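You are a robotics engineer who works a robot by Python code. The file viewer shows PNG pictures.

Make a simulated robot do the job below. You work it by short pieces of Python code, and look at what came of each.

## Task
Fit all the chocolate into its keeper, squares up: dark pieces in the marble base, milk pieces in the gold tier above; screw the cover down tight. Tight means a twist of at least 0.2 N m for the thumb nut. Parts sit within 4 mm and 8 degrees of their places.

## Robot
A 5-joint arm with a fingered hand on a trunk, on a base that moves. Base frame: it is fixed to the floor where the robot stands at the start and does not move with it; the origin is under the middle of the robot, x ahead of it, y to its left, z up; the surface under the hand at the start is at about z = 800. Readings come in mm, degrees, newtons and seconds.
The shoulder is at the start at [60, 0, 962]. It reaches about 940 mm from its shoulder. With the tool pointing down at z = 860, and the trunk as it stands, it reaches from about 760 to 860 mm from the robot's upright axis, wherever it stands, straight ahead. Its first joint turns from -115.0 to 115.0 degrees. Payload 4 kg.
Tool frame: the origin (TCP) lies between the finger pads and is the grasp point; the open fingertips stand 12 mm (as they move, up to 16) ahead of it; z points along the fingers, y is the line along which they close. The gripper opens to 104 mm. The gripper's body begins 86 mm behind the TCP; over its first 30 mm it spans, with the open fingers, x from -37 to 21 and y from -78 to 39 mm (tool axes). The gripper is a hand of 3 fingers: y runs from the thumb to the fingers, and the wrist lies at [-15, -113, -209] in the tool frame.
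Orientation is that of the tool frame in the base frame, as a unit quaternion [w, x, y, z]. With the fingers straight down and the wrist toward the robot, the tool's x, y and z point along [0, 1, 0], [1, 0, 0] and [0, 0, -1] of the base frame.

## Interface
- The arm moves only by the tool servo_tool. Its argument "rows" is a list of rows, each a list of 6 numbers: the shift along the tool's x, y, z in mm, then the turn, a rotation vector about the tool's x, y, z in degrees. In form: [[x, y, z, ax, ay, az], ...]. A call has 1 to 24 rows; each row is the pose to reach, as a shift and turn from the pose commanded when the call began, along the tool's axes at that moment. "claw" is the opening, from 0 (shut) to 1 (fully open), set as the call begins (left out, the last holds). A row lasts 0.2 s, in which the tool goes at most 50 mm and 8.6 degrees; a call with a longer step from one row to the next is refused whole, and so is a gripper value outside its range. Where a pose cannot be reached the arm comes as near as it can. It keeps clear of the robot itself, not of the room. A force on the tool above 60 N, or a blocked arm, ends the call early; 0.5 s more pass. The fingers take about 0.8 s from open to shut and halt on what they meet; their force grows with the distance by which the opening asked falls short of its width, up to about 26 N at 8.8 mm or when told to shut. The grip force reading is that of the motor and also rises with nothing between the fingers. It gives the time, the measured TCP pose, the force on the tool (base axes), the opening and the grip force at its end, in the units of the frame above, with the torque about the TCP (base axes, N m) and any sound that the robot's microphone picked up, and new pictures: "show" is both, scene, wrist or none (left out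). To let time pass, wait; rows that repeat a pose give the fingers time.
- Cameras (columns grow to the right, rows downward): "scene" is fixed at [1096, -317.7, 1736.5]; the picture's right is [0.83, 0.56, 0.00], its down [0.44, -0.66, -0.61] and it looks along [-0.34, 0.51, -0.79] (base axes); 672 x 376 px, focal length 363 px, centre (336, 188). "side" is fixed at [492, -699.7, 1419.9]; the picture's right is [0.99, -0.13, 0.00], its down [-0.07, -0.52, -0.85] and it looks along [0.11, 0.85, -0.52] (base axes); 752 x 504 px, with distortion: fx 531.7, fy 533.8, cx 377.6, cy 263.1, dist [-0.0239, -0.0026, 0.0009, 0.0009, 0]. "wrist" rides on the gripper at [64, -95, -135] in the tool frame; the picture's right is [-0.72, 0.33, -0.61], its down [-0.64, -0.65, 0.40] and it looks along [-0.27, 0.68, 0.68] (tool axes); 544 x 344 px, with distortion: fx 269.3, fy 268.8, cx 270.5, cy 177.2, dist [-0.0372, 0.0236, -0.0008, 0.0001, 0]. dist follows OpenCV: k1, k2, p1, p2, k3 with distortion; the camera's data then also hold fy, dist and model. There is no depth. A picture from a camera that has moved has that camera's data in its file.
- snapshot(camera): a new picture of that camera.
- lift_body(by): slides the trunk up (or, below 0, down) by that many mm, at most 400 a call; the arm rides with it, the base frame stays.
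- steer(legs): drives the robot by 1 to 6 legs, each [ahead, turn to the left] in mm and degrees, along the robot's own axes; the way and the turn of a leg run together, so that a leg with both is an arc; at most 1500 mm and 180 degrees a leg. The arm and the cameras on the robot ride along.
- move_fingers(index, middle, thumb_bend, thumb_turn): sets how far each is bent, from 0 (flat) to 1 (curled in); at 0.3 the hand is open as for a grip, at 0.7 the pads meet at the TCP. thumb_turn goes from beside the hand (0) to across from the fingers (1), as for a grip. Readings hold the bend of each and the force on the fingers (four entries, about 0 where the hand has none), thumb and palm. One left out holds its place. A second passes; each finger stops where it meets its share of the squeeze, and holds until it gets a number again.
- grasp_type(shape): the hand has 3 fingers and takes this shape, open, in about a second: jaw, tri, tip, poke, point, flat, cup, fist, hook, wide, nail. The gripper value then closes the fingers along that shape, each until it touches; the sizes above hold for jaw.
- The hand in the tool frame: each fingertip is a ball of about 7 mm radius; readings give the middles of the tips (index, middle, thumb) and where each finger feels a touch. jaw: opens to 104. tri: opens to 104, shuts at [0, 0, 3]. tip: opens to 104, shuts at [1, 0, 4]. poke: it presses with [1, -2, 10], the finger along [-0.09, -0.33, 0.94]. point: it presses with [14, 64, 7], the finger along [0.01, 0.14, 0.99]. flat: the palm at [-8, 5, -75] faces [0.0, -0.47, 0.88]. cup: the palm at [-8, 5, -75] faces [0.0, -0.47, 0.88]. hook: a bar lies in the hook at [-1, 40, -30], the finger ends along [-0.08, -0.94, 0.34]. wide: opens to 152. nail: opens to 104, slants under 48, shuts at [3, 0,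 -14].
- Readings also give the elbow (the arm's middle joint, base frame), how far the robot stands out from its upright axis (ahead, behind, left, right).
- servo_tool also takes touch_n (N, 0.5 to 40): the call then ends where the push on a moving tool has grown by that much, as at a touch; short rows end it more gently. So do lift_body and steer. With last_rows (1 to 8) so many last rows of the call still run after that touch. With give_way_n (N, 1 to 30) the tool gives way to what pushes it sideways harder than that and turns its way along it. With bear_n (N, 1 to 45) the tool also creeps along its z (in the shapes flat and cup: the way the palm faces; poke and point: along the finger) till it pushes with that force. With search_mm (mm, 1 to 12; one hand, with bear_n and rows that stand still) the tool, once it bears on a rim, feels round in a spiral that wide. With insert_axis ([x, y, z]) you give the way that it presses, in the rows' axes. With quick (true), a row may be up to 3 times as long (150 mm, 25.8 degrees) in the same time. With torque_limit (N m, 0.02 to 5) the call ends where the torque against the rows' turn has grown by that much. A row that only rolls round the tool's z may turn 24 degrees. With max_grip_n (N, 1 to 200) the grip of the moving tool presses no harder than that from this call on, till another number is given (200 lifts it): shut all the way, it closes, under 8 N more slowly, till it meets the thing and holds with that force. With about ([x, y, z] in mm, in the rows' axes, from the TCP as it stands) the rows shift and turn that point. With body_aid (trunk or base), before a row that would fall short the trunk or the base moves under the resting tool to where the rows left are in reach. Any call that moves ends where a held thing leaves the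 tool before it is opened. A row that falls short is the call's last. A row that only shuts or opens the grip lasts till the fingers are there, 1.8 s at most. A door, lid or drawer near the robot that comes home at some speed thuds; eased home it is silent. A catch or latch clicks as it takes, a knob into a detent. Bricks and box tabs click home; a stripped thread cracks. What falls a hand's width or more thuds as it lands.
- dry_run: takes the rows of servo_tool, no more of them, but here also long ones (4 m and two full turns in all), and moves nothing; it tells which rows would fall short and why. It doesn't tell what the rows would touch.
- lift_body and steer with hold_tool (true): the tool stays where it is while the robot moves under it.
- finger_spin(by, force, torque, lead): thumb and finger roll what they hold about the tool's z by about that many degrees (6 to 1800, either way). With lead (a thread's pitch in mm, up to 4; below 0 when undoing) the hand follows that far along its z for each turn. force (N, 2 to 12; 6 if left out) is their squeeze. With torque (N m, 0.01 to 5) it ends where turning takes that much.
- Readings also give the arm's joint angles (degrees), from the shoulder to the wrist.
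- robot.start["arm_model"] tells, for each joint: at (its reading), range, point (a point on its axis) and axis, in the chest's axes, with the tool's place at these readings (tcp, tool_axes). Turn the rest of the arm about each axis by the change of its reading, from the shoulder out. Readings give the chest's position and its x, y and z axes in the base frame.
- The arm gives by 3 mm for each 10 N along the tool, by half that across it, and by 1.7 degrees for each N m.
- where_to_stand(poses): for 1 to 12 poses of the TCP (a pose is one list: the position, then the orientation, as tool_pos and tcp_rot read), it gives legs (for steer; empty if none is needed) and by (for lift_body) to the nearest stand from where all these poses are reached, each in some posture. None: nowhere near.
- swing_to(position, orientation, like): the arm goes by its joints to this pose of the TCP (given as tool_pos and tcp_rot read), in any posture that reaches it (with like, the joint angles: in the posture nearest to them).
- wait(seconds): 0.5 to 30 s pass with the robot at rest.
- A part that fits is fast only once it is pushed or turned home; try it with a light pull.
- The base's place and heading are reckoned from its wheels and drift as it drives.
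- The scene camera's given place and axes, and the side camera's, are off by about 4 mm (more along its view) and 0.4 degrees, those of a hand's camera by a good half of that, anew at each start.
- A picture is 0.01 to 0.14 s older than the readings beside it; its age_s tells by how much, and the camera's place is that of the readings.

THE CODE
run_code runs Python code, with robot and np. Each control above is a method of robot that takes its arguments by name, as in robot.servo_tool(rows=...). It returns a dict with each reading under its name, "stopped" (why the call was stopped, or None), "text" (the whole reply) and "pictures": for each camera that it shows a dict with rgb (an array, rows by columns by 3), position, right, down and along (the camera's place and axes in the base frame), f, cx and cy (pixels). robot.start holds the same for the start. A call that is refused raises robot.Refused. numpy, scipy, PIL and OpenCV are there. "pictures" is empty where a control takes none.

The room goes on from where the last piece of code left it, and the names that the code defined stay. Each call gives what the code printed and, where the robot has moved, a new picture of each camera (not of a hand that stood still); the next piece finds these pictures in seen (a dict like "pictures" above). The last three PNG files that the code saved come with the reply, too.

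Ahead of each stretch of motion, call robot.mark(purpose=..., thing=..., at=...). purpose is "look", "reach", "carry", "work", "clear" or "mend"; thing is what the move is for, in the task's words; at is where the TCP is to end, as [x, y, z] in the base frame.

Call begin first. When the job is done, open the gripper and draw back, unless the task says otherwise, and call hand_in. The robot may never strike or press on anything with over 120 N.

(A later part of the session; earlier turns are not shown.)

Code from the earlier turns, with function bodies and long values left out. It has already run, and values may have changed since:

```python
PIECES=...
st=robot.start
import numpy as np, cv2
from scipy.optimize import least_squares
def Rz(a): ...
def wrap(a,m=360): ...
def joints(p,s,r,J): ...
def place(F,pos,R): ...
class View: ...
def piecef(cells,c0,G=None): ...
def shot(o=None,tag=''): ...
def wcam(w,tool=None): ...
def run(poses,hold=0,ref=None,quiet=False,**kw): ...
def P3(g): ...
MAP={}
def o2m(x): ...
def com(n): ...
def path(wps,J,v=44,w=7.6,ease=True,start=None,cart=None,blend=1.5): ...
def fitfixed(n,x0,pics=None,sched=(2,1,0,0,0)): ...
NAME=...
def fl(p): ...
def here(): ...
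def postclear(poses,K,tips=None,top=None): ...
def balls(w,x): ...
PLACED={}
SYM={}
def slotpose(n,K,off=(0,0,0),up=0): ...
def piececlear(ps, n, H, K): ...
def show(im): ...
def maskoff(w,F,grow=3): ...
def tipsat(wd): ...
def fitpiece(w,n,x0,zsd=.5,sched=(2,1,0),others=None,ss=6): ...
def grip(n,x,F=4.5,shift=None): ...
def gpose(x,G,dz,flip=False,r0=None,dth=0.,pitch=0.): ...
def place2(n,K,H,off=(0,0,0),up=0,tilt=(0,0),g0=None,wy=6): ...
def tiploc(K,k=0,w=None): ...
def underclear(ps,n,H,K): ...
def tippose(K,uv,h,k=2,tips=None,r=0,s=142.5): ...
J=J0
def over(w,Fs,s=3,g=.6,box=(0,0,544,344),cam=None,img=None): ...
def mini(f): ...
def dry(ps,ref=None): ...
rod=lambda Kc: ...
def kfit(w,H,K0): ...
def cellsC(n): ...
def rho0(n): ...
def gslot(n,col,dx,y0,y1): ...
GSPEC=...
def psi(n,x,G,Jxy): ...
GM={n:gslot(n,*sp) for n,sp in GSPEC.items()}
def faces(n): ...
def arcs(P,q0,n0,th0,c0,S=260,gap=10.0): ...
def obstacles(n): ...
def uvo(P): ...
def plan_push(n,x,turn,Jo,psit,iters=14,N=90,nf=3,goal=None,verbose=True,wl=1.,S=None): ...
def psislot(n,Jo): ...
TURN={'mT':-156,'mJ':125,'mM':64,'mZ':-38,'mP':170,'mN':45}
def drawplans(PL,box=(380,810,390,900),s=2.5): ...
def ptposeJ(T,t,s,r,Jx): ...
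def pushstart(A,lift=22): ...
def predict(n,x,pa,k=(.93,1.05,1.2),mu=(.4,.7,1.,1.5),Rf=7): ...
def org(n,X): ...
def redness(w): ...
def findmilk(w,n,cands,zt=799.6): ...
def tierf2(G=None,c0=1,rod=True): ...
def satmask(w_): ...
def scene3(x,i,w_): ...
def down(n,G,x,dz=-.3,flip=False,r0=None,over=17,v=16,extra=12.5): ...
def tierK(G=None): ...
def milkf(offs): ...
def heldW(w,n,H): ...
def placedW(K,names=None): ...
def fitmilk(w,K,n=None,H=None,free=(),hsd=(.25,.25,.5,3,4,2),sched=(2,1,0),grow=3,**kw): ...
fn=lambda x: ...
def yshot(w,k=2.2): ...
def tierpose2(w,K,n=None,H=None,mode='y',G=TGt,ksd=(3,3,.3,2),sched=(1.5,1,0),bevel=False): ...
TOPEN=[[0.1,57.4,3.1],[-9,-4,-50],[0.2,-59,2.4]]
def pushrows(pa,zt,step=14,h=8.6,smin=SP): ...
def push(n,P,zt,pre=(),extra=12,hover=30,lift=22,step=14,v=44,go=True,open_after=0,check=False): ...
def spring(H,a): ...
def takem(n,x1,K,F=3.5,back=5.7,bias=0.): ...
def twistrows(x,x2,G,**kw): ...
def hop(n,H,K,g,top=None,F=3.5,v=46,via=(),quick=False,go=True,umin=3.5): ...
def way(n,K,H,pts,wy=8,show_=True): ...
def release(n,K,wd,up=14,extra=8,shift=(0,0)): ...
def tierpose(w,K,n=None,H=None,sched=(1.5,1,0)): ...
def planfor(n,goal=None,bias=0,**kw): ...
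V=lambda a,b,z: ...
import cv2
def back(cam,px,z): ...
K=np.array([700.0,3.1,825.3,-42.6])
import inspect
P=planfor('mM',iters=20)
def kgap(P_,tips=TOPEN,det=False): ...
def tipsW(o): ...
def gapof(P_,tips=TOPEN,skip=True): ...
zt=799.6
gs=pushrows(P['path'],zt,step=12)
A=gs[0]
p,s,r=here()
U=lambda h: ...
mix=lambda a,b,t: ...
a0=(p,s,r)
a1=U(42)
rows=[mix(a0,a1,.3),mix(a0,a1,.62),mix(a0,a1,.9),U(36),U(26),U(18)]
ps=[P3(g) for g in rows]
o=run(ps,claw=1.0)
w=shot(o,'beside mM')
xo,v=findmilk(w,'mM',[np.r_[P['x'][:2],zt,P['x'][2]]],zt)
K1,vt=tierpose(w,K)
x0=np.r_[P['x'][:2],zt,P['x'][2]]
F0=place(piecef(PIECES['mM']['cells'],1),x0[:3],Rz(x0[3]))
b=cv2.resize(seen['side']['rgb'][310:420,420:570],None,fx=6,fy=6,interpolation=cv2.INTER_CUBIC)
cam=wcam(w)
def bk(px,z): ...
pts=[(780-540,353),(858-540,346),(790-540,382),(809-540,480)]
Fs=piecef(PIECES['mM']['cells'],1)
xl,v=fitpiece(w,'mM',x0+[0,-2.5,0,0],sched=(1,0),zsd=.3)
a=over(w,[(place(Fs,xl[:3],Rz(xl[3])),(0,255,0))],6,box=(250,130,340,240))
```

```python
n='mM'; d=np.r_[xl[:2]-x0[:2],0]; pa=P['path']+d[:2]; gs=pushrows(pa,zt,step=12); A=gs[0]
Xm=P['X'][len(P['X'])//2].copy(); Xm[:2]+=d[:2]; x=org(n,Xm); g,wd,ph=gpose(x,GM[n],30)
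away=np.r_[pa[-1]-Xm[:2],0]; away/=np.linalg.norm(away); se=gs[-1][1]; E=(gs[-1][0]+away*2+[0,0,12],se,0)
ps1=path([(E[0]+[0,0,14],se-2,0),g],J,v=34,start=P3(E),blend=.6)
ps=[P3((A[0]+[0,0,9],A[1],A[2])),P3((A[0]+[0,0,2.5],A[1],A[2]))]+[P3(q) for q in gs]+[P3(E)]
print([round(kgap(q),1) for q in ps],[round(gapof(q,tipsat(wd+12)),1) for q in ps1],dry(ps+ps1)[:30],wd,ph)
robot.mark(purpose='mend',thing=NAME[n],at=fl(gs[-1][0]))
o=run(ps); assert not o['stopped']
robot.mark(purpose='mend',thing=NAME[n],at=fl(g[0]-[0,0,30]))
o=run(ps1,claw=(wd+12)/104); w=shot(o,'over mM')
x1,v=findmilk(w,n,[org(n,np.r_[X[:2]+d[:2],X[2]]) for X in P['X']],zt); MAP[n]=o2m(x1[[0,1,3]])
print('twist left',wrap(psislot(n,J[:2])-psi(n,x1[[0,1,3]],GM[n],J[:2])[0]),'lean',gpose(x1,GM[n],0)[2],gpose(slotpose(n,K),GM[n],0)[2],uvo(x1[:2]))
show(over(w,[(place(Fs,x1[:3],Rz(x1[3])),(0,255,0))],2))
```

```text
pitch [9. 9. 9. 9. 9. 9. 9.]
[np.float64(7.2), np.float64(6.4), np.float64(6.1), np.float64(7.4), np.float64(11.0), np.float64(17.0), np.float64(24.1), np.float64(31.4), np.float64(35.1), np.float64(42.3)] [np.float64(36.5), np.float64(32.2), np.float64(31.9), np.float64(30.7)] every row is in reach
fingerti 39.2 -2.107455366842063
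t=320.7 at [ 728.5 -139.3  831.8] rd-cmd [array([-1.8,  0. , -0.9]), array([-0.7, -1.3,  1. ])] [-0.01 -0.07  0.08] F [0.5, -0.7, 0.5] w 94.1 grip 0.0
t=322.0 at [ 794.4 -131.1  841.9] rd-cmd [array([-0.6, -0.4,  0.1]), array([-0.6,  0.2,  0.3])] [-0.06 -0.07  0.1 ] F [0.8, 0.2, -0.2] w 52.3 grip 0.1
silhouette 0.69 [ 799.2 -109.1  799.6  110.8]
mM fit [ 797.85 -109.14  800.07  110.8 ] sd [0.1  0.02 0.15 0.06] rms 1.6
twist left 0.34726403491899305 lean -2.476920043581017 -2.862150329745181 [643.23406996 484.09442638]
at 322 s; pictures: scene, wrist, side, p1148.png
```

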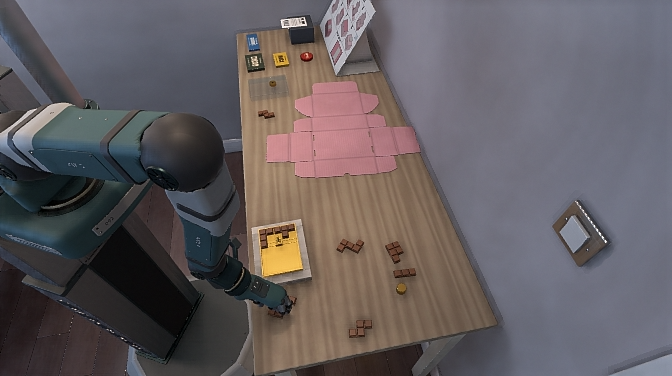

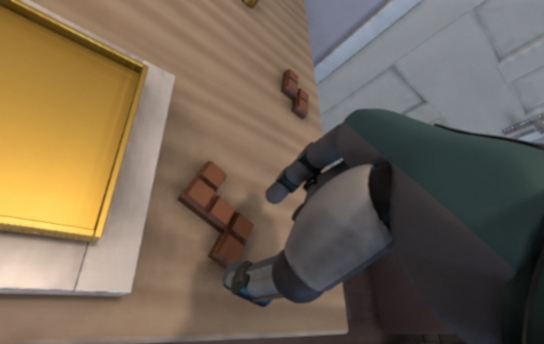

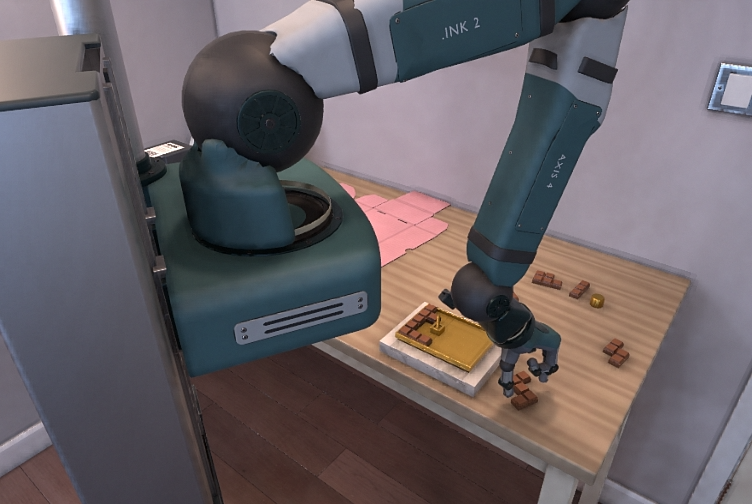

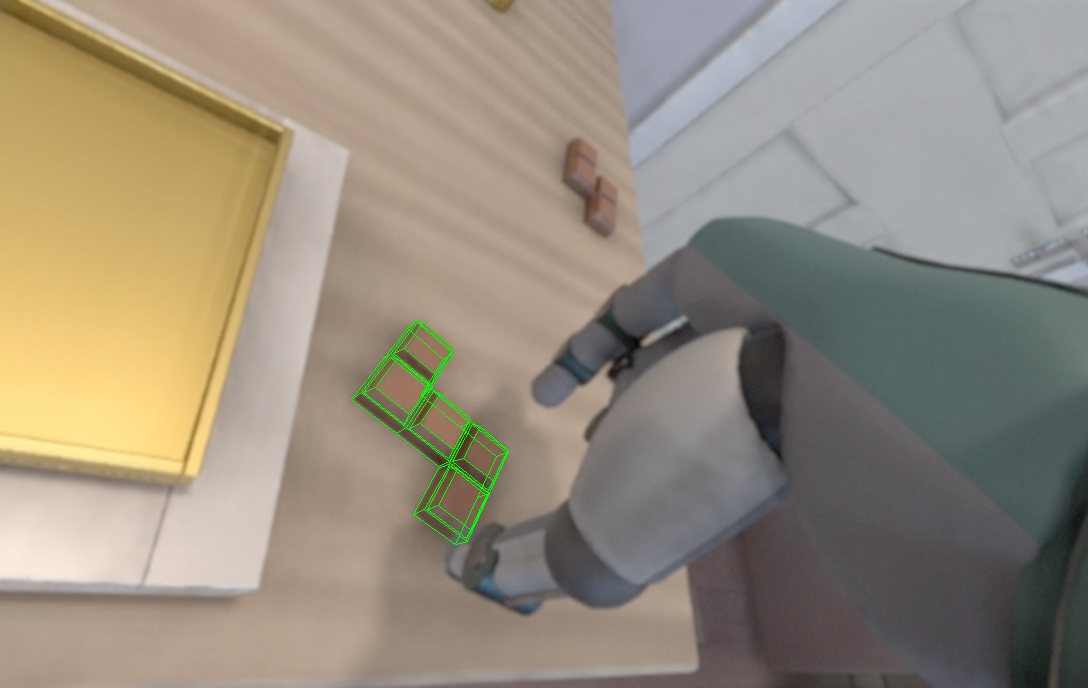

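```python
G=GM[n]; robot.mark(purpose='reach',thing=NAME[n],at=fl(gpose(x1,G,0)[0][0]))
w,x2,v=down(n,G,x1,dz=-.3); print(tipsW(st).round(1),st['force'])
b=balls(w,x2); d=np.r_[np.mean(G,0)-(b[0][:2]+b[1][:2])/2,0]; print('shift',d.round(1)); assert abs(d).max()<3
w,x3,v,H=grip(n,x2,F=4.5,shift=Rz(x2[3])@(d*[.7,.7,0]) if abs(d).max()>1.4 else None); print(tipsW(st).round(1),st['force'])
g,e=place2(n,K,H,off=(-1.3,-1.3,0),up=17); print(g,e)
ps=hop(n,H,K,g,top=858,via=[(60,-50)],go=False); print([fl(p_) for p_,_ in ps])
show(over(w,[(place(Fs,x3[:3],Rz(x3[3])),(0,255,0))],5,box=(190,180,340,320)))
```

```text
t=322.9 at [ 795.4 -129.6  811.6] rd-cmd [array([ 1.2,  0.2, -0.5]), array([1. , 0.3, 0.6])] [ 0.03 -0.03 -0.02] F [-1.2, 0.0, 2.9] w 51.2 grip 0.1
['touch: [[3.0, 36.7, 11.9], -, -]']
mM fit [ 797.96 -108.88  799.14  110.87] sd [0.1  0.02 0.12 0.07] rms 1.6
tilt -2.5 balls on piece [array([-18.5,  43.7,   9.5]), array([-19.3, -23.4,   8.9])] want ((-18.3, 36.4), (-18.3, -15.6))
[[ 827.5 -118.4  807.5]
 [ 794.3 -138.   858.3]
 [ 764.6 -141.6  808.1]] [-1.2, 0.0, 2.9]
shift [0.6 0.2 0. ]
t=323.6 at [ 795.7 -129.6  811.7] rd-cmd [array([ 1.1,  0.1, -0.2]), array([ 0.7, -0.1,  1.1])] [ 0.02 -0.06 -0.05] F [1.1, 0.1, 3.6] w 39.7 grip 0.0
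['mean force: [0.31, 0.2, 2.47]', 'touch: [[1.6, 29.8, 11.6], -, [3.2, -29.6, 9.6]]']
t=324.4 at [ 795.8 -129.7  811.8] rd-cmd [array([ 0.8, -0.1, -0.2]), array([ 0.3, -0.3,  0.8])] [ 0.    0.   -0.03] F [1.0, -0.6, 3.7] w 33.4 grip 4.7
['mean force: [1.17, 0.43, 3.14]', 'touch: [[0.7, 21.8, 6.9], -, [-0.3, -20.1, 4.5]]']
mM fit [ 797.53 -108.7   799.27  111.76] sd [0.08 0.02 0.1  0.08] rms 1.7
balls on piece [array([-19.2,  35.4,   8.6]), array([-20.2, -15.2,   8.1])] [7.2, 0.1, 0.0, 0.0, 4.6, 0.0]
[[ 819.8 -121.9  807. ]
 [ 794.6 -137.8  862.3]
 [ 772.4 -139.7  807.5]] [1.0, -0.6, 3.7]
(array([677.50730938, -17.84704694, 862.3322946 ]), np.float64(142.67731724684504), np.float64(-3.4648864247821907)) [0.02 0.35 0.01]
7 rows; under (-1.1, 1.0) post (0.0, 4.5) (6.7, 'pose', 6, 'part', 5)
[[795.8, -129.7, 816.8], [785.7, -123.1, 833.3], [758.6, -105.6, 856.2], [724.9, -82.8, 858.1], [698.8, -54.2, 859.6], [684.4, -29.6, 861.4], [677.5, -17.8, 862.3]]
at 324 s; pictures: scene, wrist, side, p1149.png
```

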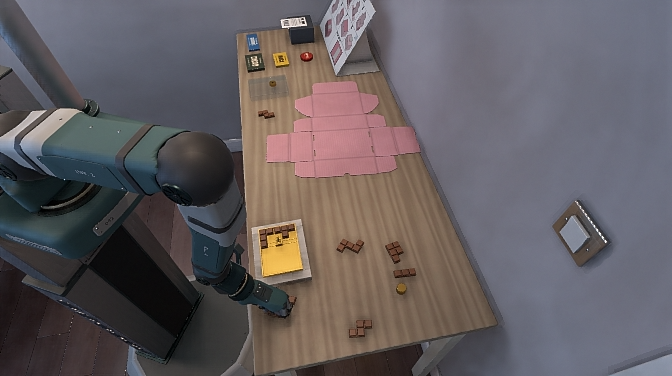

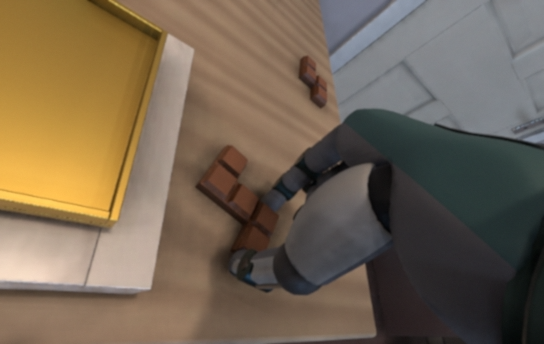

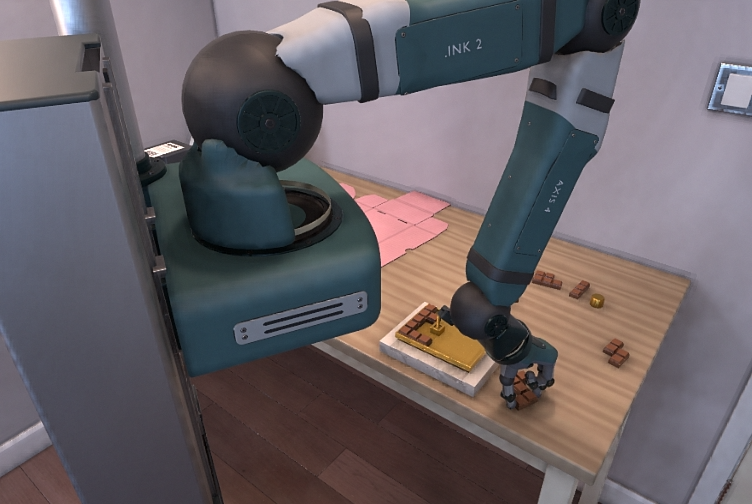

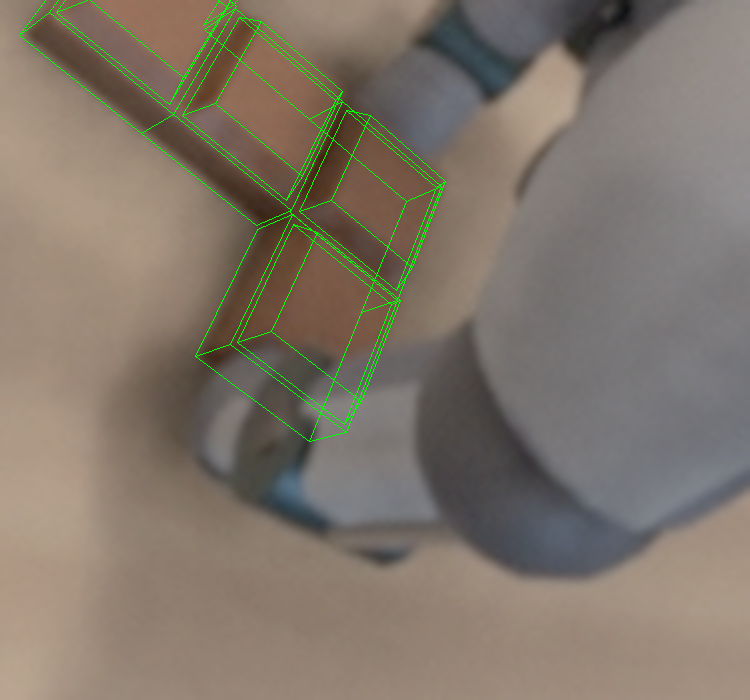

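```python
K=np.array([700.0,2.6,825.6,-42.65])
loc=lambda p_,K_=None:(Rz(-(K if K_ is None else K_)[3])@(np.asarray(p_)-np.r_[(K if K_ is None else K_)[:2],0]))
def L2W(u,v,z,K_=None):
    K_=K if K_ is None else K_; return np.r_[K_[:2],0]+Rz(K_[3])@[u,v,z]
g,e=place2(n,K,H,off=(-1.5,-1.5,0),up=18.5); p,s,r=here(); a=loc(p); b=loc(g[0]); print(a,b)
pts=[(a[0],a[1],817.5),(a[0]-3,a[1]-1,840),(138,-38,862),(100,-45,868),(58,-49,868),(20,-49,868),(b[0]+2,-46,867),tuple(b)]
T=np.linspace(0,1,len(pts))
ps=[P3((L2W(*q),s+(g[1]-s)*t,r+(g[2]-r)*t)) for q,t in zip(pts,T)]
uc=underclear(ps[1:],n,H,K); pc=piececlear(ps,n,H,K); hc=postclear(ps,K,top=20); print(uc,pc,hc,dry(ps)[:30])
assert uc[0]>5 and pc[0]>3 and hc[0]>3
robot.mark(purpose='carry',thing=NAME[n],at=fl(g[0]-[0,0,14]))
o=run(ps,claw=0,max_grip_n=4.5); MAP.pop(n,None); w=shot(o,'over slot mM')
```

```text
[160.10328214 -32.35265799 811.82182176] [ -2.57493803 -30.8439199  864.12720486]
(6.3, 6.0) (2.6, 5.75) (7.0, 'pose', 7, 'part', 5) every row is in reach
fingerti
Traceback (most recent call last):
  File "code266", line 10, in <module>
    assert uc[0]>5 and pc[0]>3 and hc[0]>3
           ^^^^^^^^^^^^^^^^^^^^^^^^^^^^^^^
AssertionError
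at 324 s; pictures: scene, wrist, side
```

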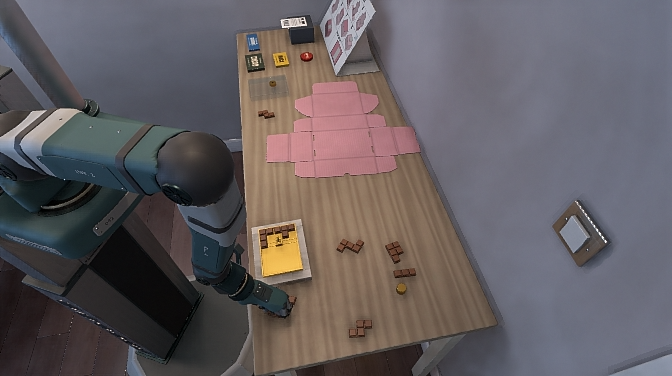

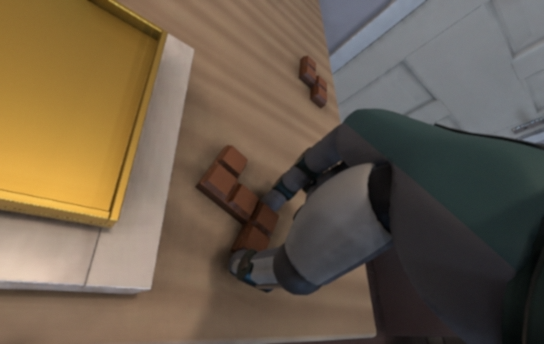

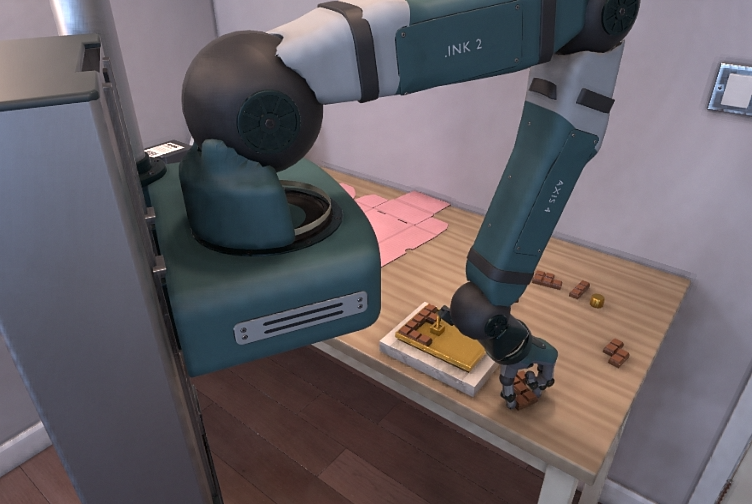

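```python
pts=[(a[0],a[1],817.5),(a[0]-3,a[1]-1,840),(138,-39,862),(100,-47,868),(58,-53,868),(18,-54,868),(b[0]+.5,-48,867),tuple(b)]
ps=[P3((L2W(*q),s+(g[1]-s)*t,r+(g[2]-r)*t)) for q,t in zip(pts,T)]
uc=underclear(ps[1:],n,H,K); pc=piececlear(ps,n,H,K); hc=postclear(ps,K,top=20); print(uc,pc,hc)
assert uc[0]>5 and pc[0]>3 and hc[0]>3
robot.mark(purpose='carry',thing=NAME[n],at=fl(g[0]-[0,0,14]))
o=run(ps,claw=0,max_grip_n=4.5); MAP.pop(n,None); w=shot(o,'over slot mM')
```

```text
(6.3, 6.0) (5.5, 5.75) (7.0, 'pose', 7, 'part', 5)
t=326.5 at [677.8 -18.4 864.6] rd-cmd [array([ 0.3, -0.6,  0.6]), array([1.3, 0.4, 0.8])] [-0.28  0.12  0.09] F [0.5, 0.1, -1.8] w 32.3 grip 4.8
['touch: [[0.6, 18.8, 4.7], -, [0.4, -21.1, 5.1]]']
at 327 s; pictures: scene, wrist, side
```

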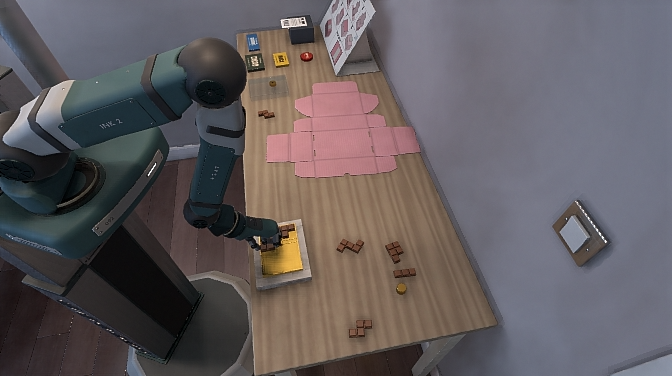

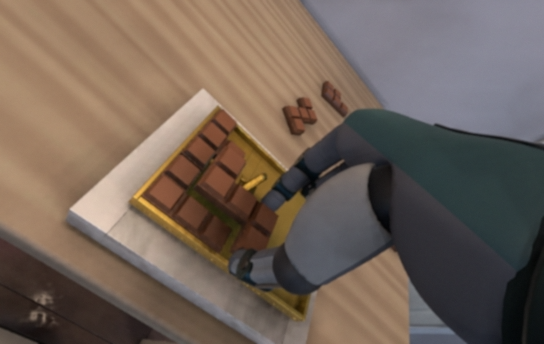

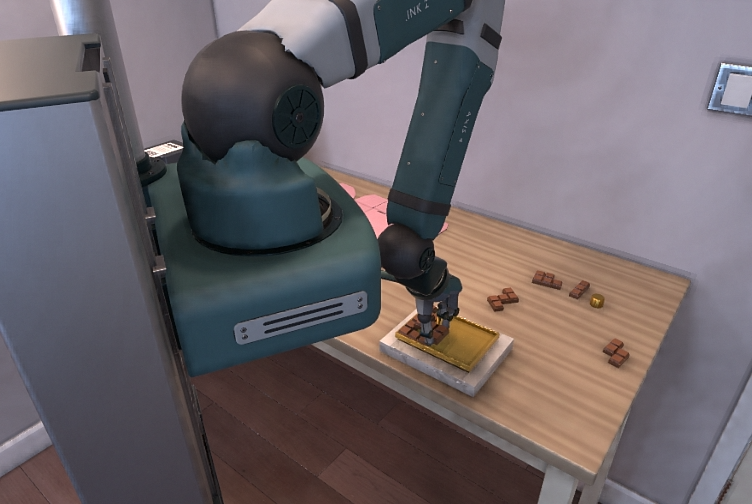

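```python
print(mini(fitmilk)[:1500]); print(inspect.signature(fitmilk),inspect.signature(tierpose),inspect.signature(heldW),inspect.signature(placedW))
K1,vt=tierpose(w,K,n,H)
R_=fitmilk(w,K1,n,H,free=list(PLACED),hsd=(.4,.4,1.2,4,4,2))
print(type(R_),len(R_))
```

```text
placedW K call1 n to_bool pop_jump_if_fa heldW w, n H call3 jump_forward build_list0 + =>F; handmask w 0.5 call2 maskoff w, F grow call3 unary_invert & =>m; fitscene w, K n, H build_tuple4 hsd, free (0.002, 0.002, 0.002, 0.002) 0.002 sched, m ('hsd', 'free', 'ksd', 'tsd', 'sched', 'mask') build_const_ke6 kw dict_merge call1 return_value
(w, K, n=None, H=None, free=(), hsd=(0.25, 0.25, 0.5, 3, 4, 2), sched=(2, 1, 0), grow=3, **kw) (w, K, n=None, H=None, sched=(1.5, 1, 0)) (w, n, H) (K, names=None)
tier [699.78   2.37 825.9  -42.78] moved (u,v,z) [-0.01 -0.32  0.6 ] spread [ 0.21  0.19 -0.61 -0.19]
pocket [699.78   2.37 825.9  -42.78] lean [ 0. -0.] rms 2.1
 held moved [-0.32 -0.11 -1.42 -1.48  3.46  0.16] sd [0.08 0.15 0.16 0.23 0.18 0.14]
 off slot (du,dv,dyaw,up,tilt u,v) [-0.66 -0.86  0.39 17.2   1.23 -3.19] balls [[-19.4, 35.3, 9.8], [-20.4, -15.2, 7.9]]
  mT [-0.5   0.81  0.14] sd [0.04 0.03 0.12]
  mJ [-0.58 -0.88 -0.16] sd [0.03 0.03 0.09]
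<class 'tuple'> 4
at 327 s; pictures: none, as the robot has not moved
```

```python
K1,H1,offs,v=R_; print(K1,offs)
show(over(w,[(heldW(w,n,H1),(0,255,0)),(placedW(K1),(0,200,255))],6,box=(120,90,320,310)))
print(mini(tiploc)); print(mini(tippose))
```

```text
[699.78162653   2.37393007 825.90243138 -42.77966807] {'mT': array([-0.49920577,  0.80702362,  0.14307749]), 'mJ': array([-0.5758026 , -0.8777577 , -0.15643772])}
cur call0 unpack_sequenc =>p, R; Rz K 3 [] unary_negative call1 p, R np .array|self st 'fingertips' [] k [] call1 @ + K None 3 : - @ 0 0 LAYER 'floor' [] call0 build_list3 - return_value
K None 3 : Rz K 3 [] call1 uv 0 [] uv 1 [] LAYER 'floor' [] call0 h + build_list3 @ + =>T; np .array|self tips to_bool pop_jump_if_tr st 'fingertips' [] k [] float call2 =>t, T; .copy|self call0 =>p; range 4 call1 get_iter for_iter =>i, T; poseR p, s r J call4 0 [] t @ - =>p; jump_backward end_for p, s r build_tuple3 return_value
at 327 s; pictures: p1150.png
```

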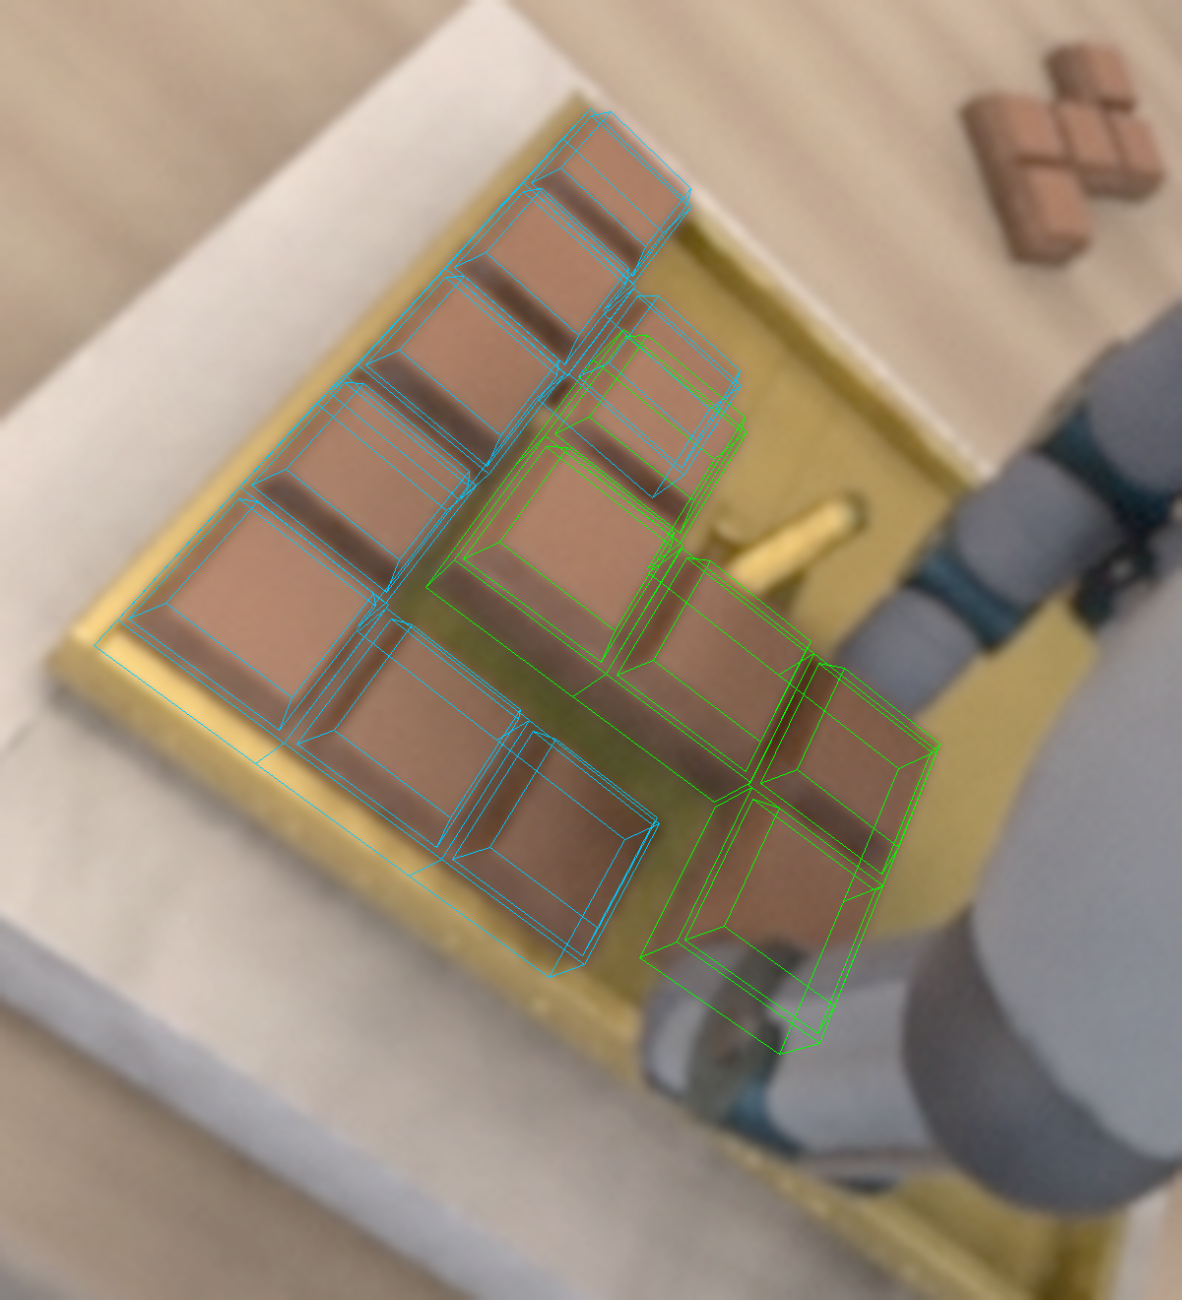

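```python
PLACED.update(offs)
ps=way(n,K1,H1,[(-.8,-.8,13,0),(-.3,-.2,9.3,0),(-.15,-.05,5.5,0),(-.15,-.05,3.2,0)])
robot.mark(purpose='carry',thing=NAME[n],at=fl(ps[-1][0]))
o=run(ps,claw=0,max_grip_n=4.5); w=shot(o,'in slot mM')
```

```text
turn error [-0.25 -2.84 -0.03]
t=327.7 at [678.9 -17.5 850.9] rd-cmd [array([-0.1,  1.6,  0.2]), array([0.4, 0.7, 0.2])] [ 0.08  0.05 -0.1 ] F [-0.4, 1.0, 0.4] w 32.2 grip 4.7
['touch: [[0.2, 19.3, 5.4], -, [1.0, -21.6, 5.0]]']
at 328 s; pictures: scene, wrist, side
```

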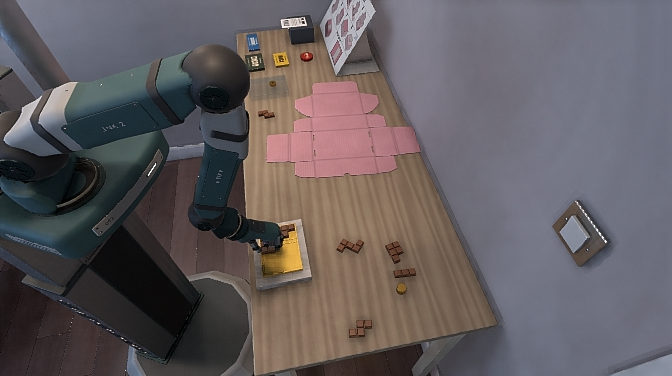

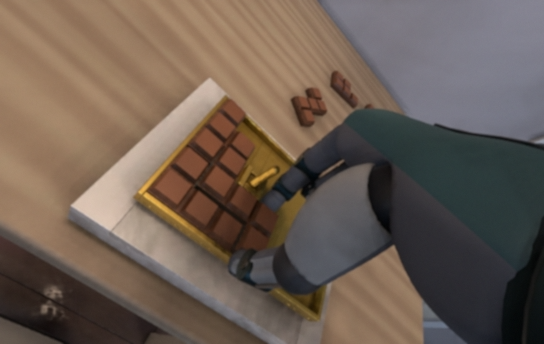

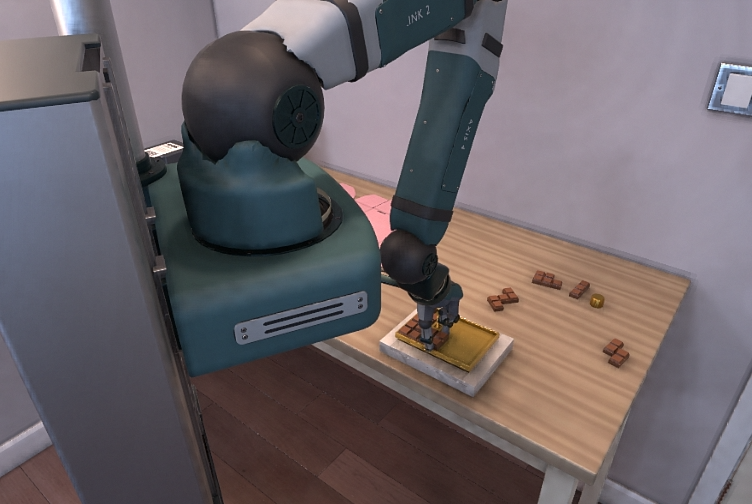

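```python
K2,vt=tierpose(w,K1,n,H1); K2,H2,offs,v=fitmilk(w,K2,n,H1,free=list(PLACED),hsd=(.4,.4,1.2,4,4,2)); print(st['force'],st['finger forces'],tiploc(K2,2) if False else '')
show(over(w,[(heldW(w,n,H2),(0,255,0))],6,box=(120,90,320,310)))
```

```text
tier [699.83   2.33 826.06 -42.55] moved (u,v,z) [0.07 0.   0.76] spread [ 0.21  0.2  -0.45 -0.11]
pocket [699.83   2.33 826.06 -42.55] lean [ 0. -0.] rms 2.1
 held moved [ 0.06  0.26  0.06 -0.06  0.11 -0.09] sd [0.07 0.17 0.19 0.17 0.23 0.13]
 off slot (du,dv,dyaw,up,tilt u,v) [-0.66  0.23 -0.44  3.23 -0.17 -2.86] balls [[-19.5, 35.0, 9.7], [-19.7, -13.3, 9.0]]
  mT [-0.54  0.74 -0.2 ] sd [0.03 0.02 0.08]
  mJ [-0.83 -0.69  0.34] sd [0.02 0.02 0.05]
[-0.4, 1.0, 0.4] [4.6, 0.1, 0.0, 0.1, 4.6, 0.1]
at 328 s; pictures: p1151.png
```

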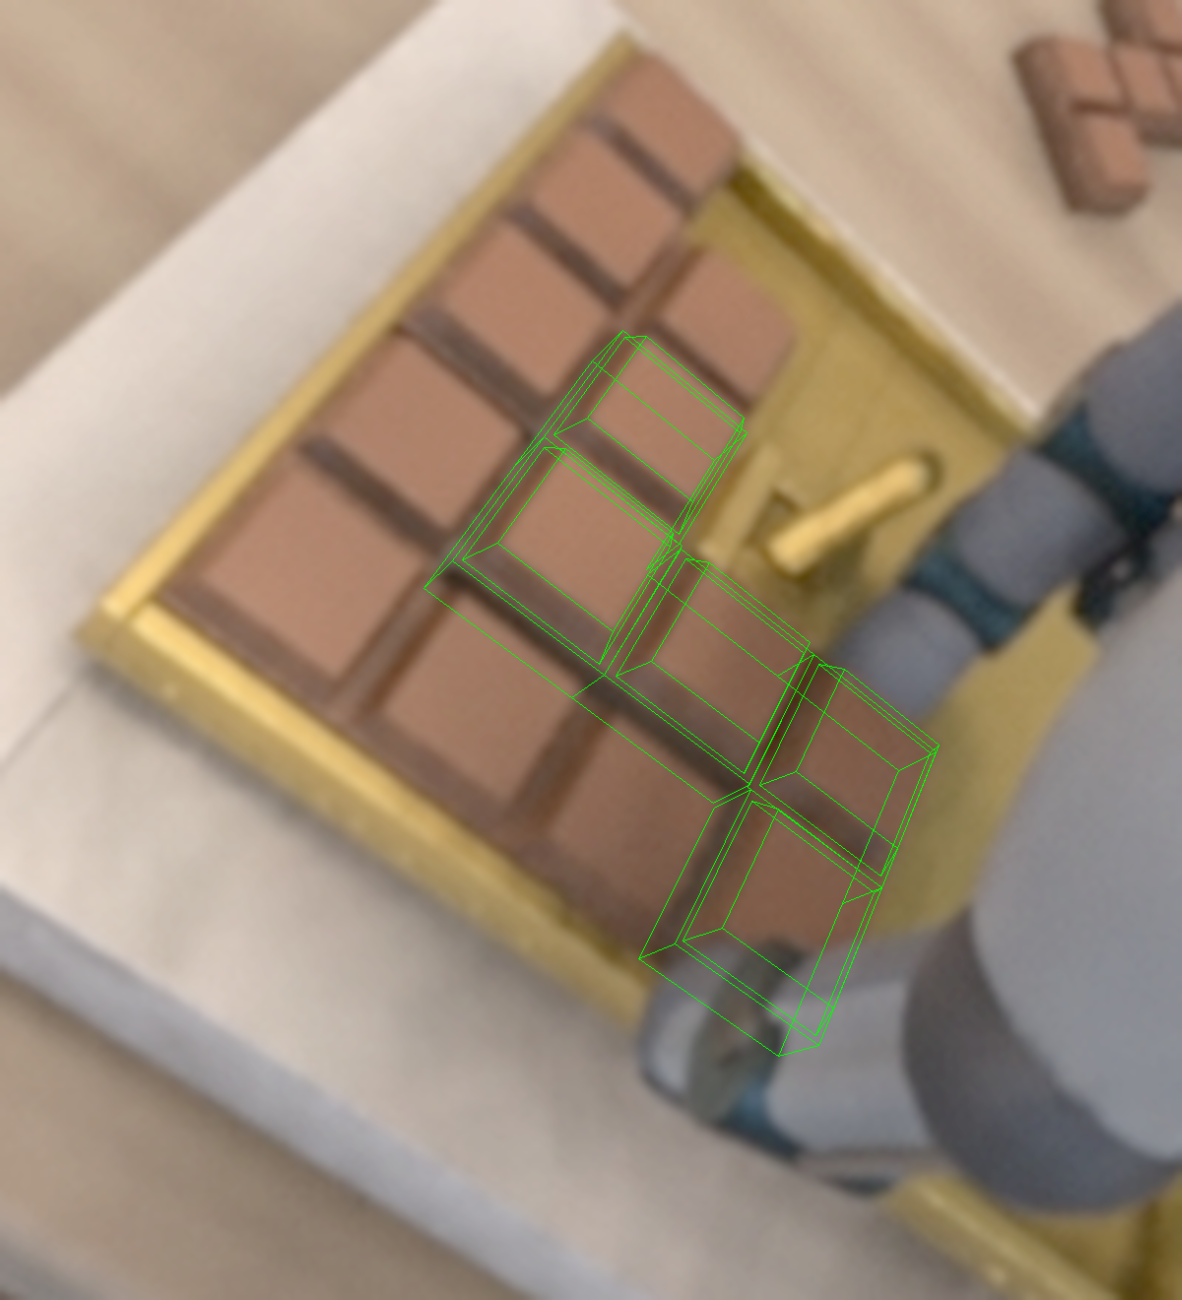

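```python
ps=way(n,K2,H2,[(-.7,-.9,2.6,0)])
o=run(ps,claw=0,max_grip_n=4.5)
w,K3,v=release(n,K2,39.2,up=16,extra=8,shift=(2,0)); print(PLACED)
show(over(w,[(placedW(K3),(0,200,255))],6,box=(120,70,320,310)))
```

```text
turn error [-0.28 -3.1  -0.03]
t=328.2 at [678.1 -17.8 850.2] rd-cmd [array([-0.4,  1.2, -0.8]), array([-0.8,  1. ,  0.2])] [0.02 0.   0.03] F [0.4, 0.0, 0.8] w 32.2 grip 4.5
['touch: [[0.2, 18.8, 3.6], -, [1.1, -20.3, 5.2]]']
t=330.2 at [679.4 -19.2 865.9] rd-cmd [array([-0.5,  0.6, -1.2]), array([-0.5, -0.7, -0.8])] [ 0.03  0.   -0.  ] F [-0.6, 1.1, -0.1] w 46.4 grip 0.0
tier [700.3    2.94 826.29 -42.59] moved (u,v,z) [-0.08  0.76  0.99] spread [ 0.15  0.13 -0.43 -0.03]
pocket [700.3    2.95 826.3  -42.59] lean [ 0. -0.] rms 2.3
  mT [-0.44  0.87 -0.5 ] sd [0.03 0.02 0.1 ]
  mJ [-0.79 -0.67 -0.31] sd [0.02 0.03 0.08]
  mM [-0.89 -0.69 -0.08] sd [0.03 0.03 0.09]
{'mT': array([-0.4391285 ,  0.87028674, -0.50029805]), 'mJ': array([-0.78738279, -0.67299805, -0.31016753]), 'mM': array([-0.88781971, -0.6876112 , -0.08351861])}
at 330 s; pictures: scene, wrist, side, p1152.png
```

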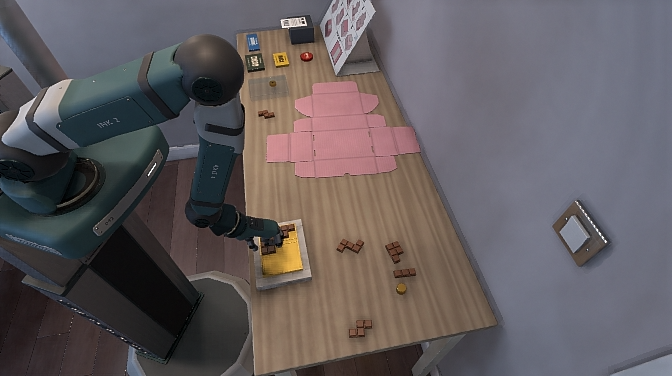

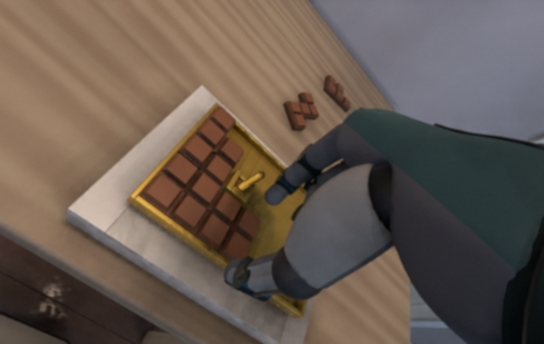

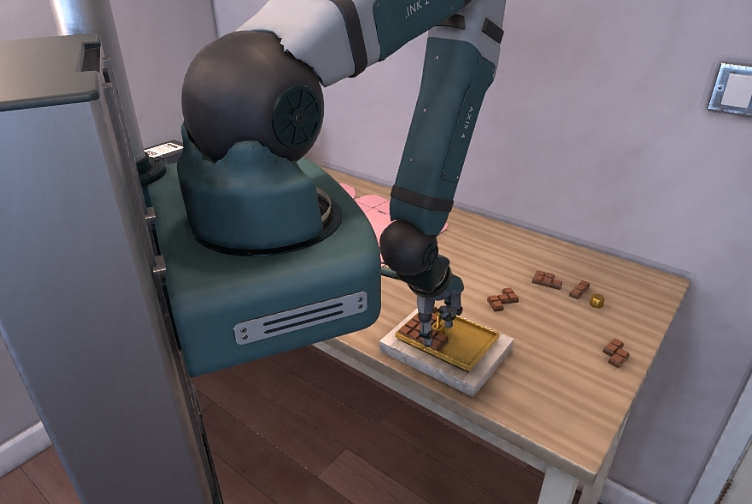

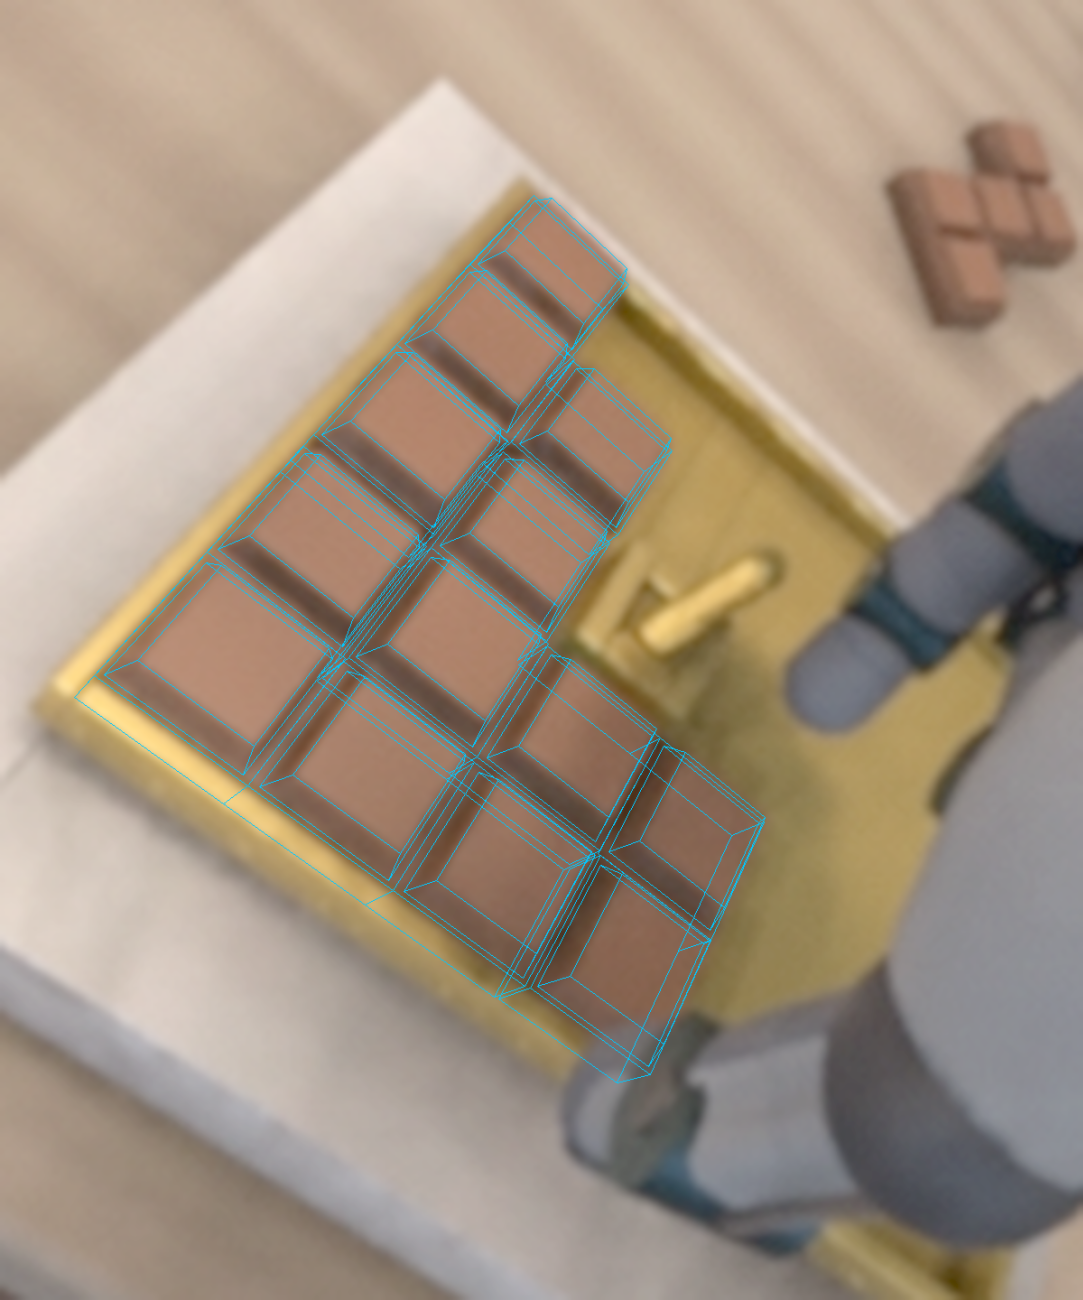

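```python
K=np.array([700.1,2.7,825.9,-42.6]); n='mZ'
print(GSPEC[n],GM[n],SYM.get(n),TURN[n],PIECES[n]['cells'],com(n))
print(fitfixed(n,MAP[n]),MAP[n])
P=planfor(n,iters=20)
show(drawplans({n:P},box=(-250,50,390,620),s=3))
print(np.linalg.norm(P['path'][[0,-1]]-J[:2],axis=1))
b=cv2.resize(seen['scene']['rgb'][60:200,230:400],None,fx=5,fy=5,interpolation=cv2.INTER_CUBIC); show(b)
```

```text
(3, 0, 3, 3) ((40.0, -36.4), (40.0, -4.4)) 0 -38 [(0, 0), (1, 0), (1, -1), (2, -1)] [ 20. -10.   0.]
mZ scene [257.8 422.4  51.3] 8.2
mZ side [258.3 413.3  13.4] 1.7
[array([257.78184144, 422.4441324 ,  51.26881329]), array([258.27594446, 413.3456654 ,  13.39000969])] [256.68437128 421.18018313  52.09860302]
turn -38
mZ face [20. -0.] cost 4.39 err [ 0 -3 -4  1  1  0  4  3  3] clear 60 P [ 7.5 18.9 -2.1 -0.7 -2.3 41.8] end uv [-91. 507.]
mZ face [-20.   0.] cost 4.60 err [-1 -2 -3  0  1  0  3  5  3] clear 58 P [ 7.5 31.5 -3.6 -3.6 -1.8 38.5] end uv [-127.  499.]
mZ face [ 30. -10.] cost 4.50 err [ 0 -2 -4  1  0  2  4  3  2] clear 50 P [ 7.4 36.8 -0.6 -1.1 -2.2 41.4] end uv [-109.  483.]
[725.27175115 693.51561254]
at 330 s; pictures: p1153.png, p1154.png
```

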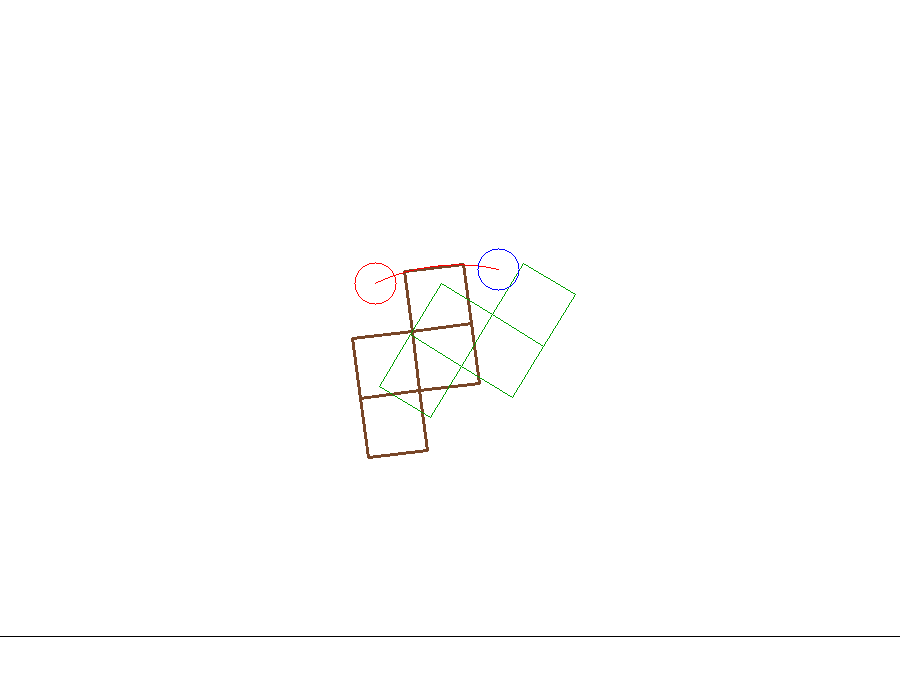

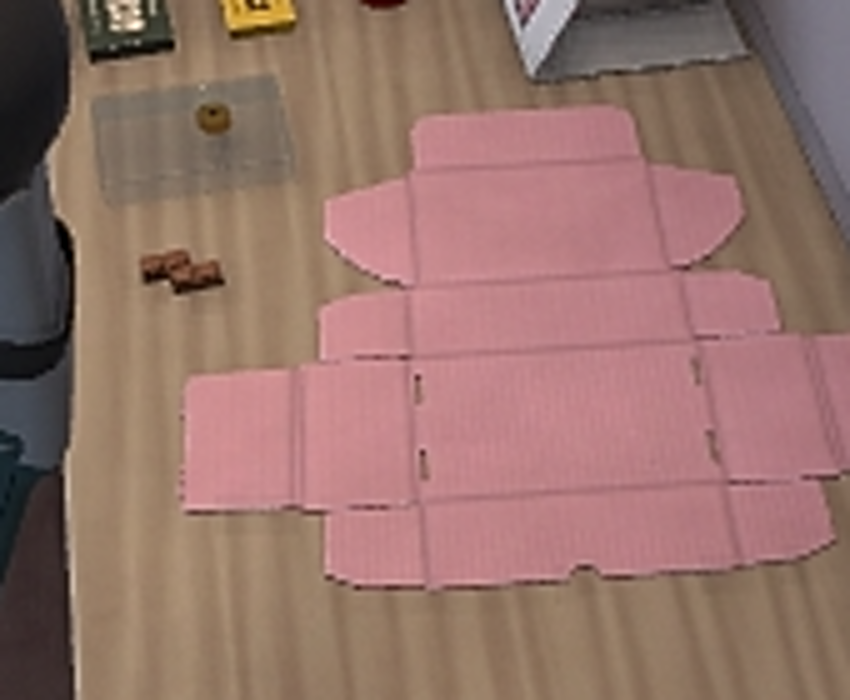

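```python
p,s,r=here(); print(loc(p))
pre=[(L2W(0,-30,893),s,r),(L2W(-90,-25,897),s+2,r*.6)]
ps=push(n,P,799.8,pre=pre,open_after=2,go=False)
print([fl(p_) for p_,_ in ps]); print(len(ps),[round(kgap(q,tipsat(46) if i<3 else TOPEN),1) for i,q in enumerate(ps[:10])])
print(dry(ps[:20])[:200]); print([np.round(joints(*q),0).tolist() for q in ps[-8:]] if False else '')
```

```text
[ -0.43493703 -30.12556781 865.91044527]
pitch [9. 9. 9. 9. 9.]
17 4 4 rows; gaps [26, 32, 41, 55, 72, 77, 73, 68, 64, 60, 55, 51, 47, 34, 31, 17, 14, 17, 11, 11, 11, 23, 35, 32, 30] post 12.9 wall 554.6 index [82, 89, 90, 86, 81, 75, 70, 65, 60, 55, 49, 44, 39, 34, 25, 11, 8]
[[678.8, -18.4, 886.8], [651.2, 10.0, 894.8], [621.8, 40.2, 896.5], [593.0, 70.7, 893.0], [564.3, 101.2, 888.3], [535.6, 131.8, 883.5], [506.9, 162.3, 878.7], [478.3, 192.8, 874.0], [449.6, 223.3, 869.2], [420.9, 253.8, 864.5], [392.2, 284.3, 859.7], [363.5, 314.8, 854.9], [334.9, 345.3, 850.2], [306.2, 375.9, 845.4], [286.0, 397.3, 837.1], [285.4, 398.0, 822.5], [285.4, 398.0, 820.0], [291.5, 395.3, 820.0], [302.8, 387.7, 820.0], [312.4, 377.8, 820.0], [315.9, 372.6, 820.0], [317.6, 373.5, 832.0]]
22 [np.float64(15.3), np.float64(20.3), np.float64(40.0), np.float64(55.0), np.float64(72.1), np.float64(95.7), np.float64(126.3), np.float64(160.5), np.float64(196.8), np.float64(234.5)]
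every row is in reach
fingertips at the last pose, as now bent (base frame): [[307.0, 408.0, 809.0], [320.0, 383.0, 867.0], [318.0, 347.0, 820.0]]
at 330 s; pictures: scene, wrist, side
```

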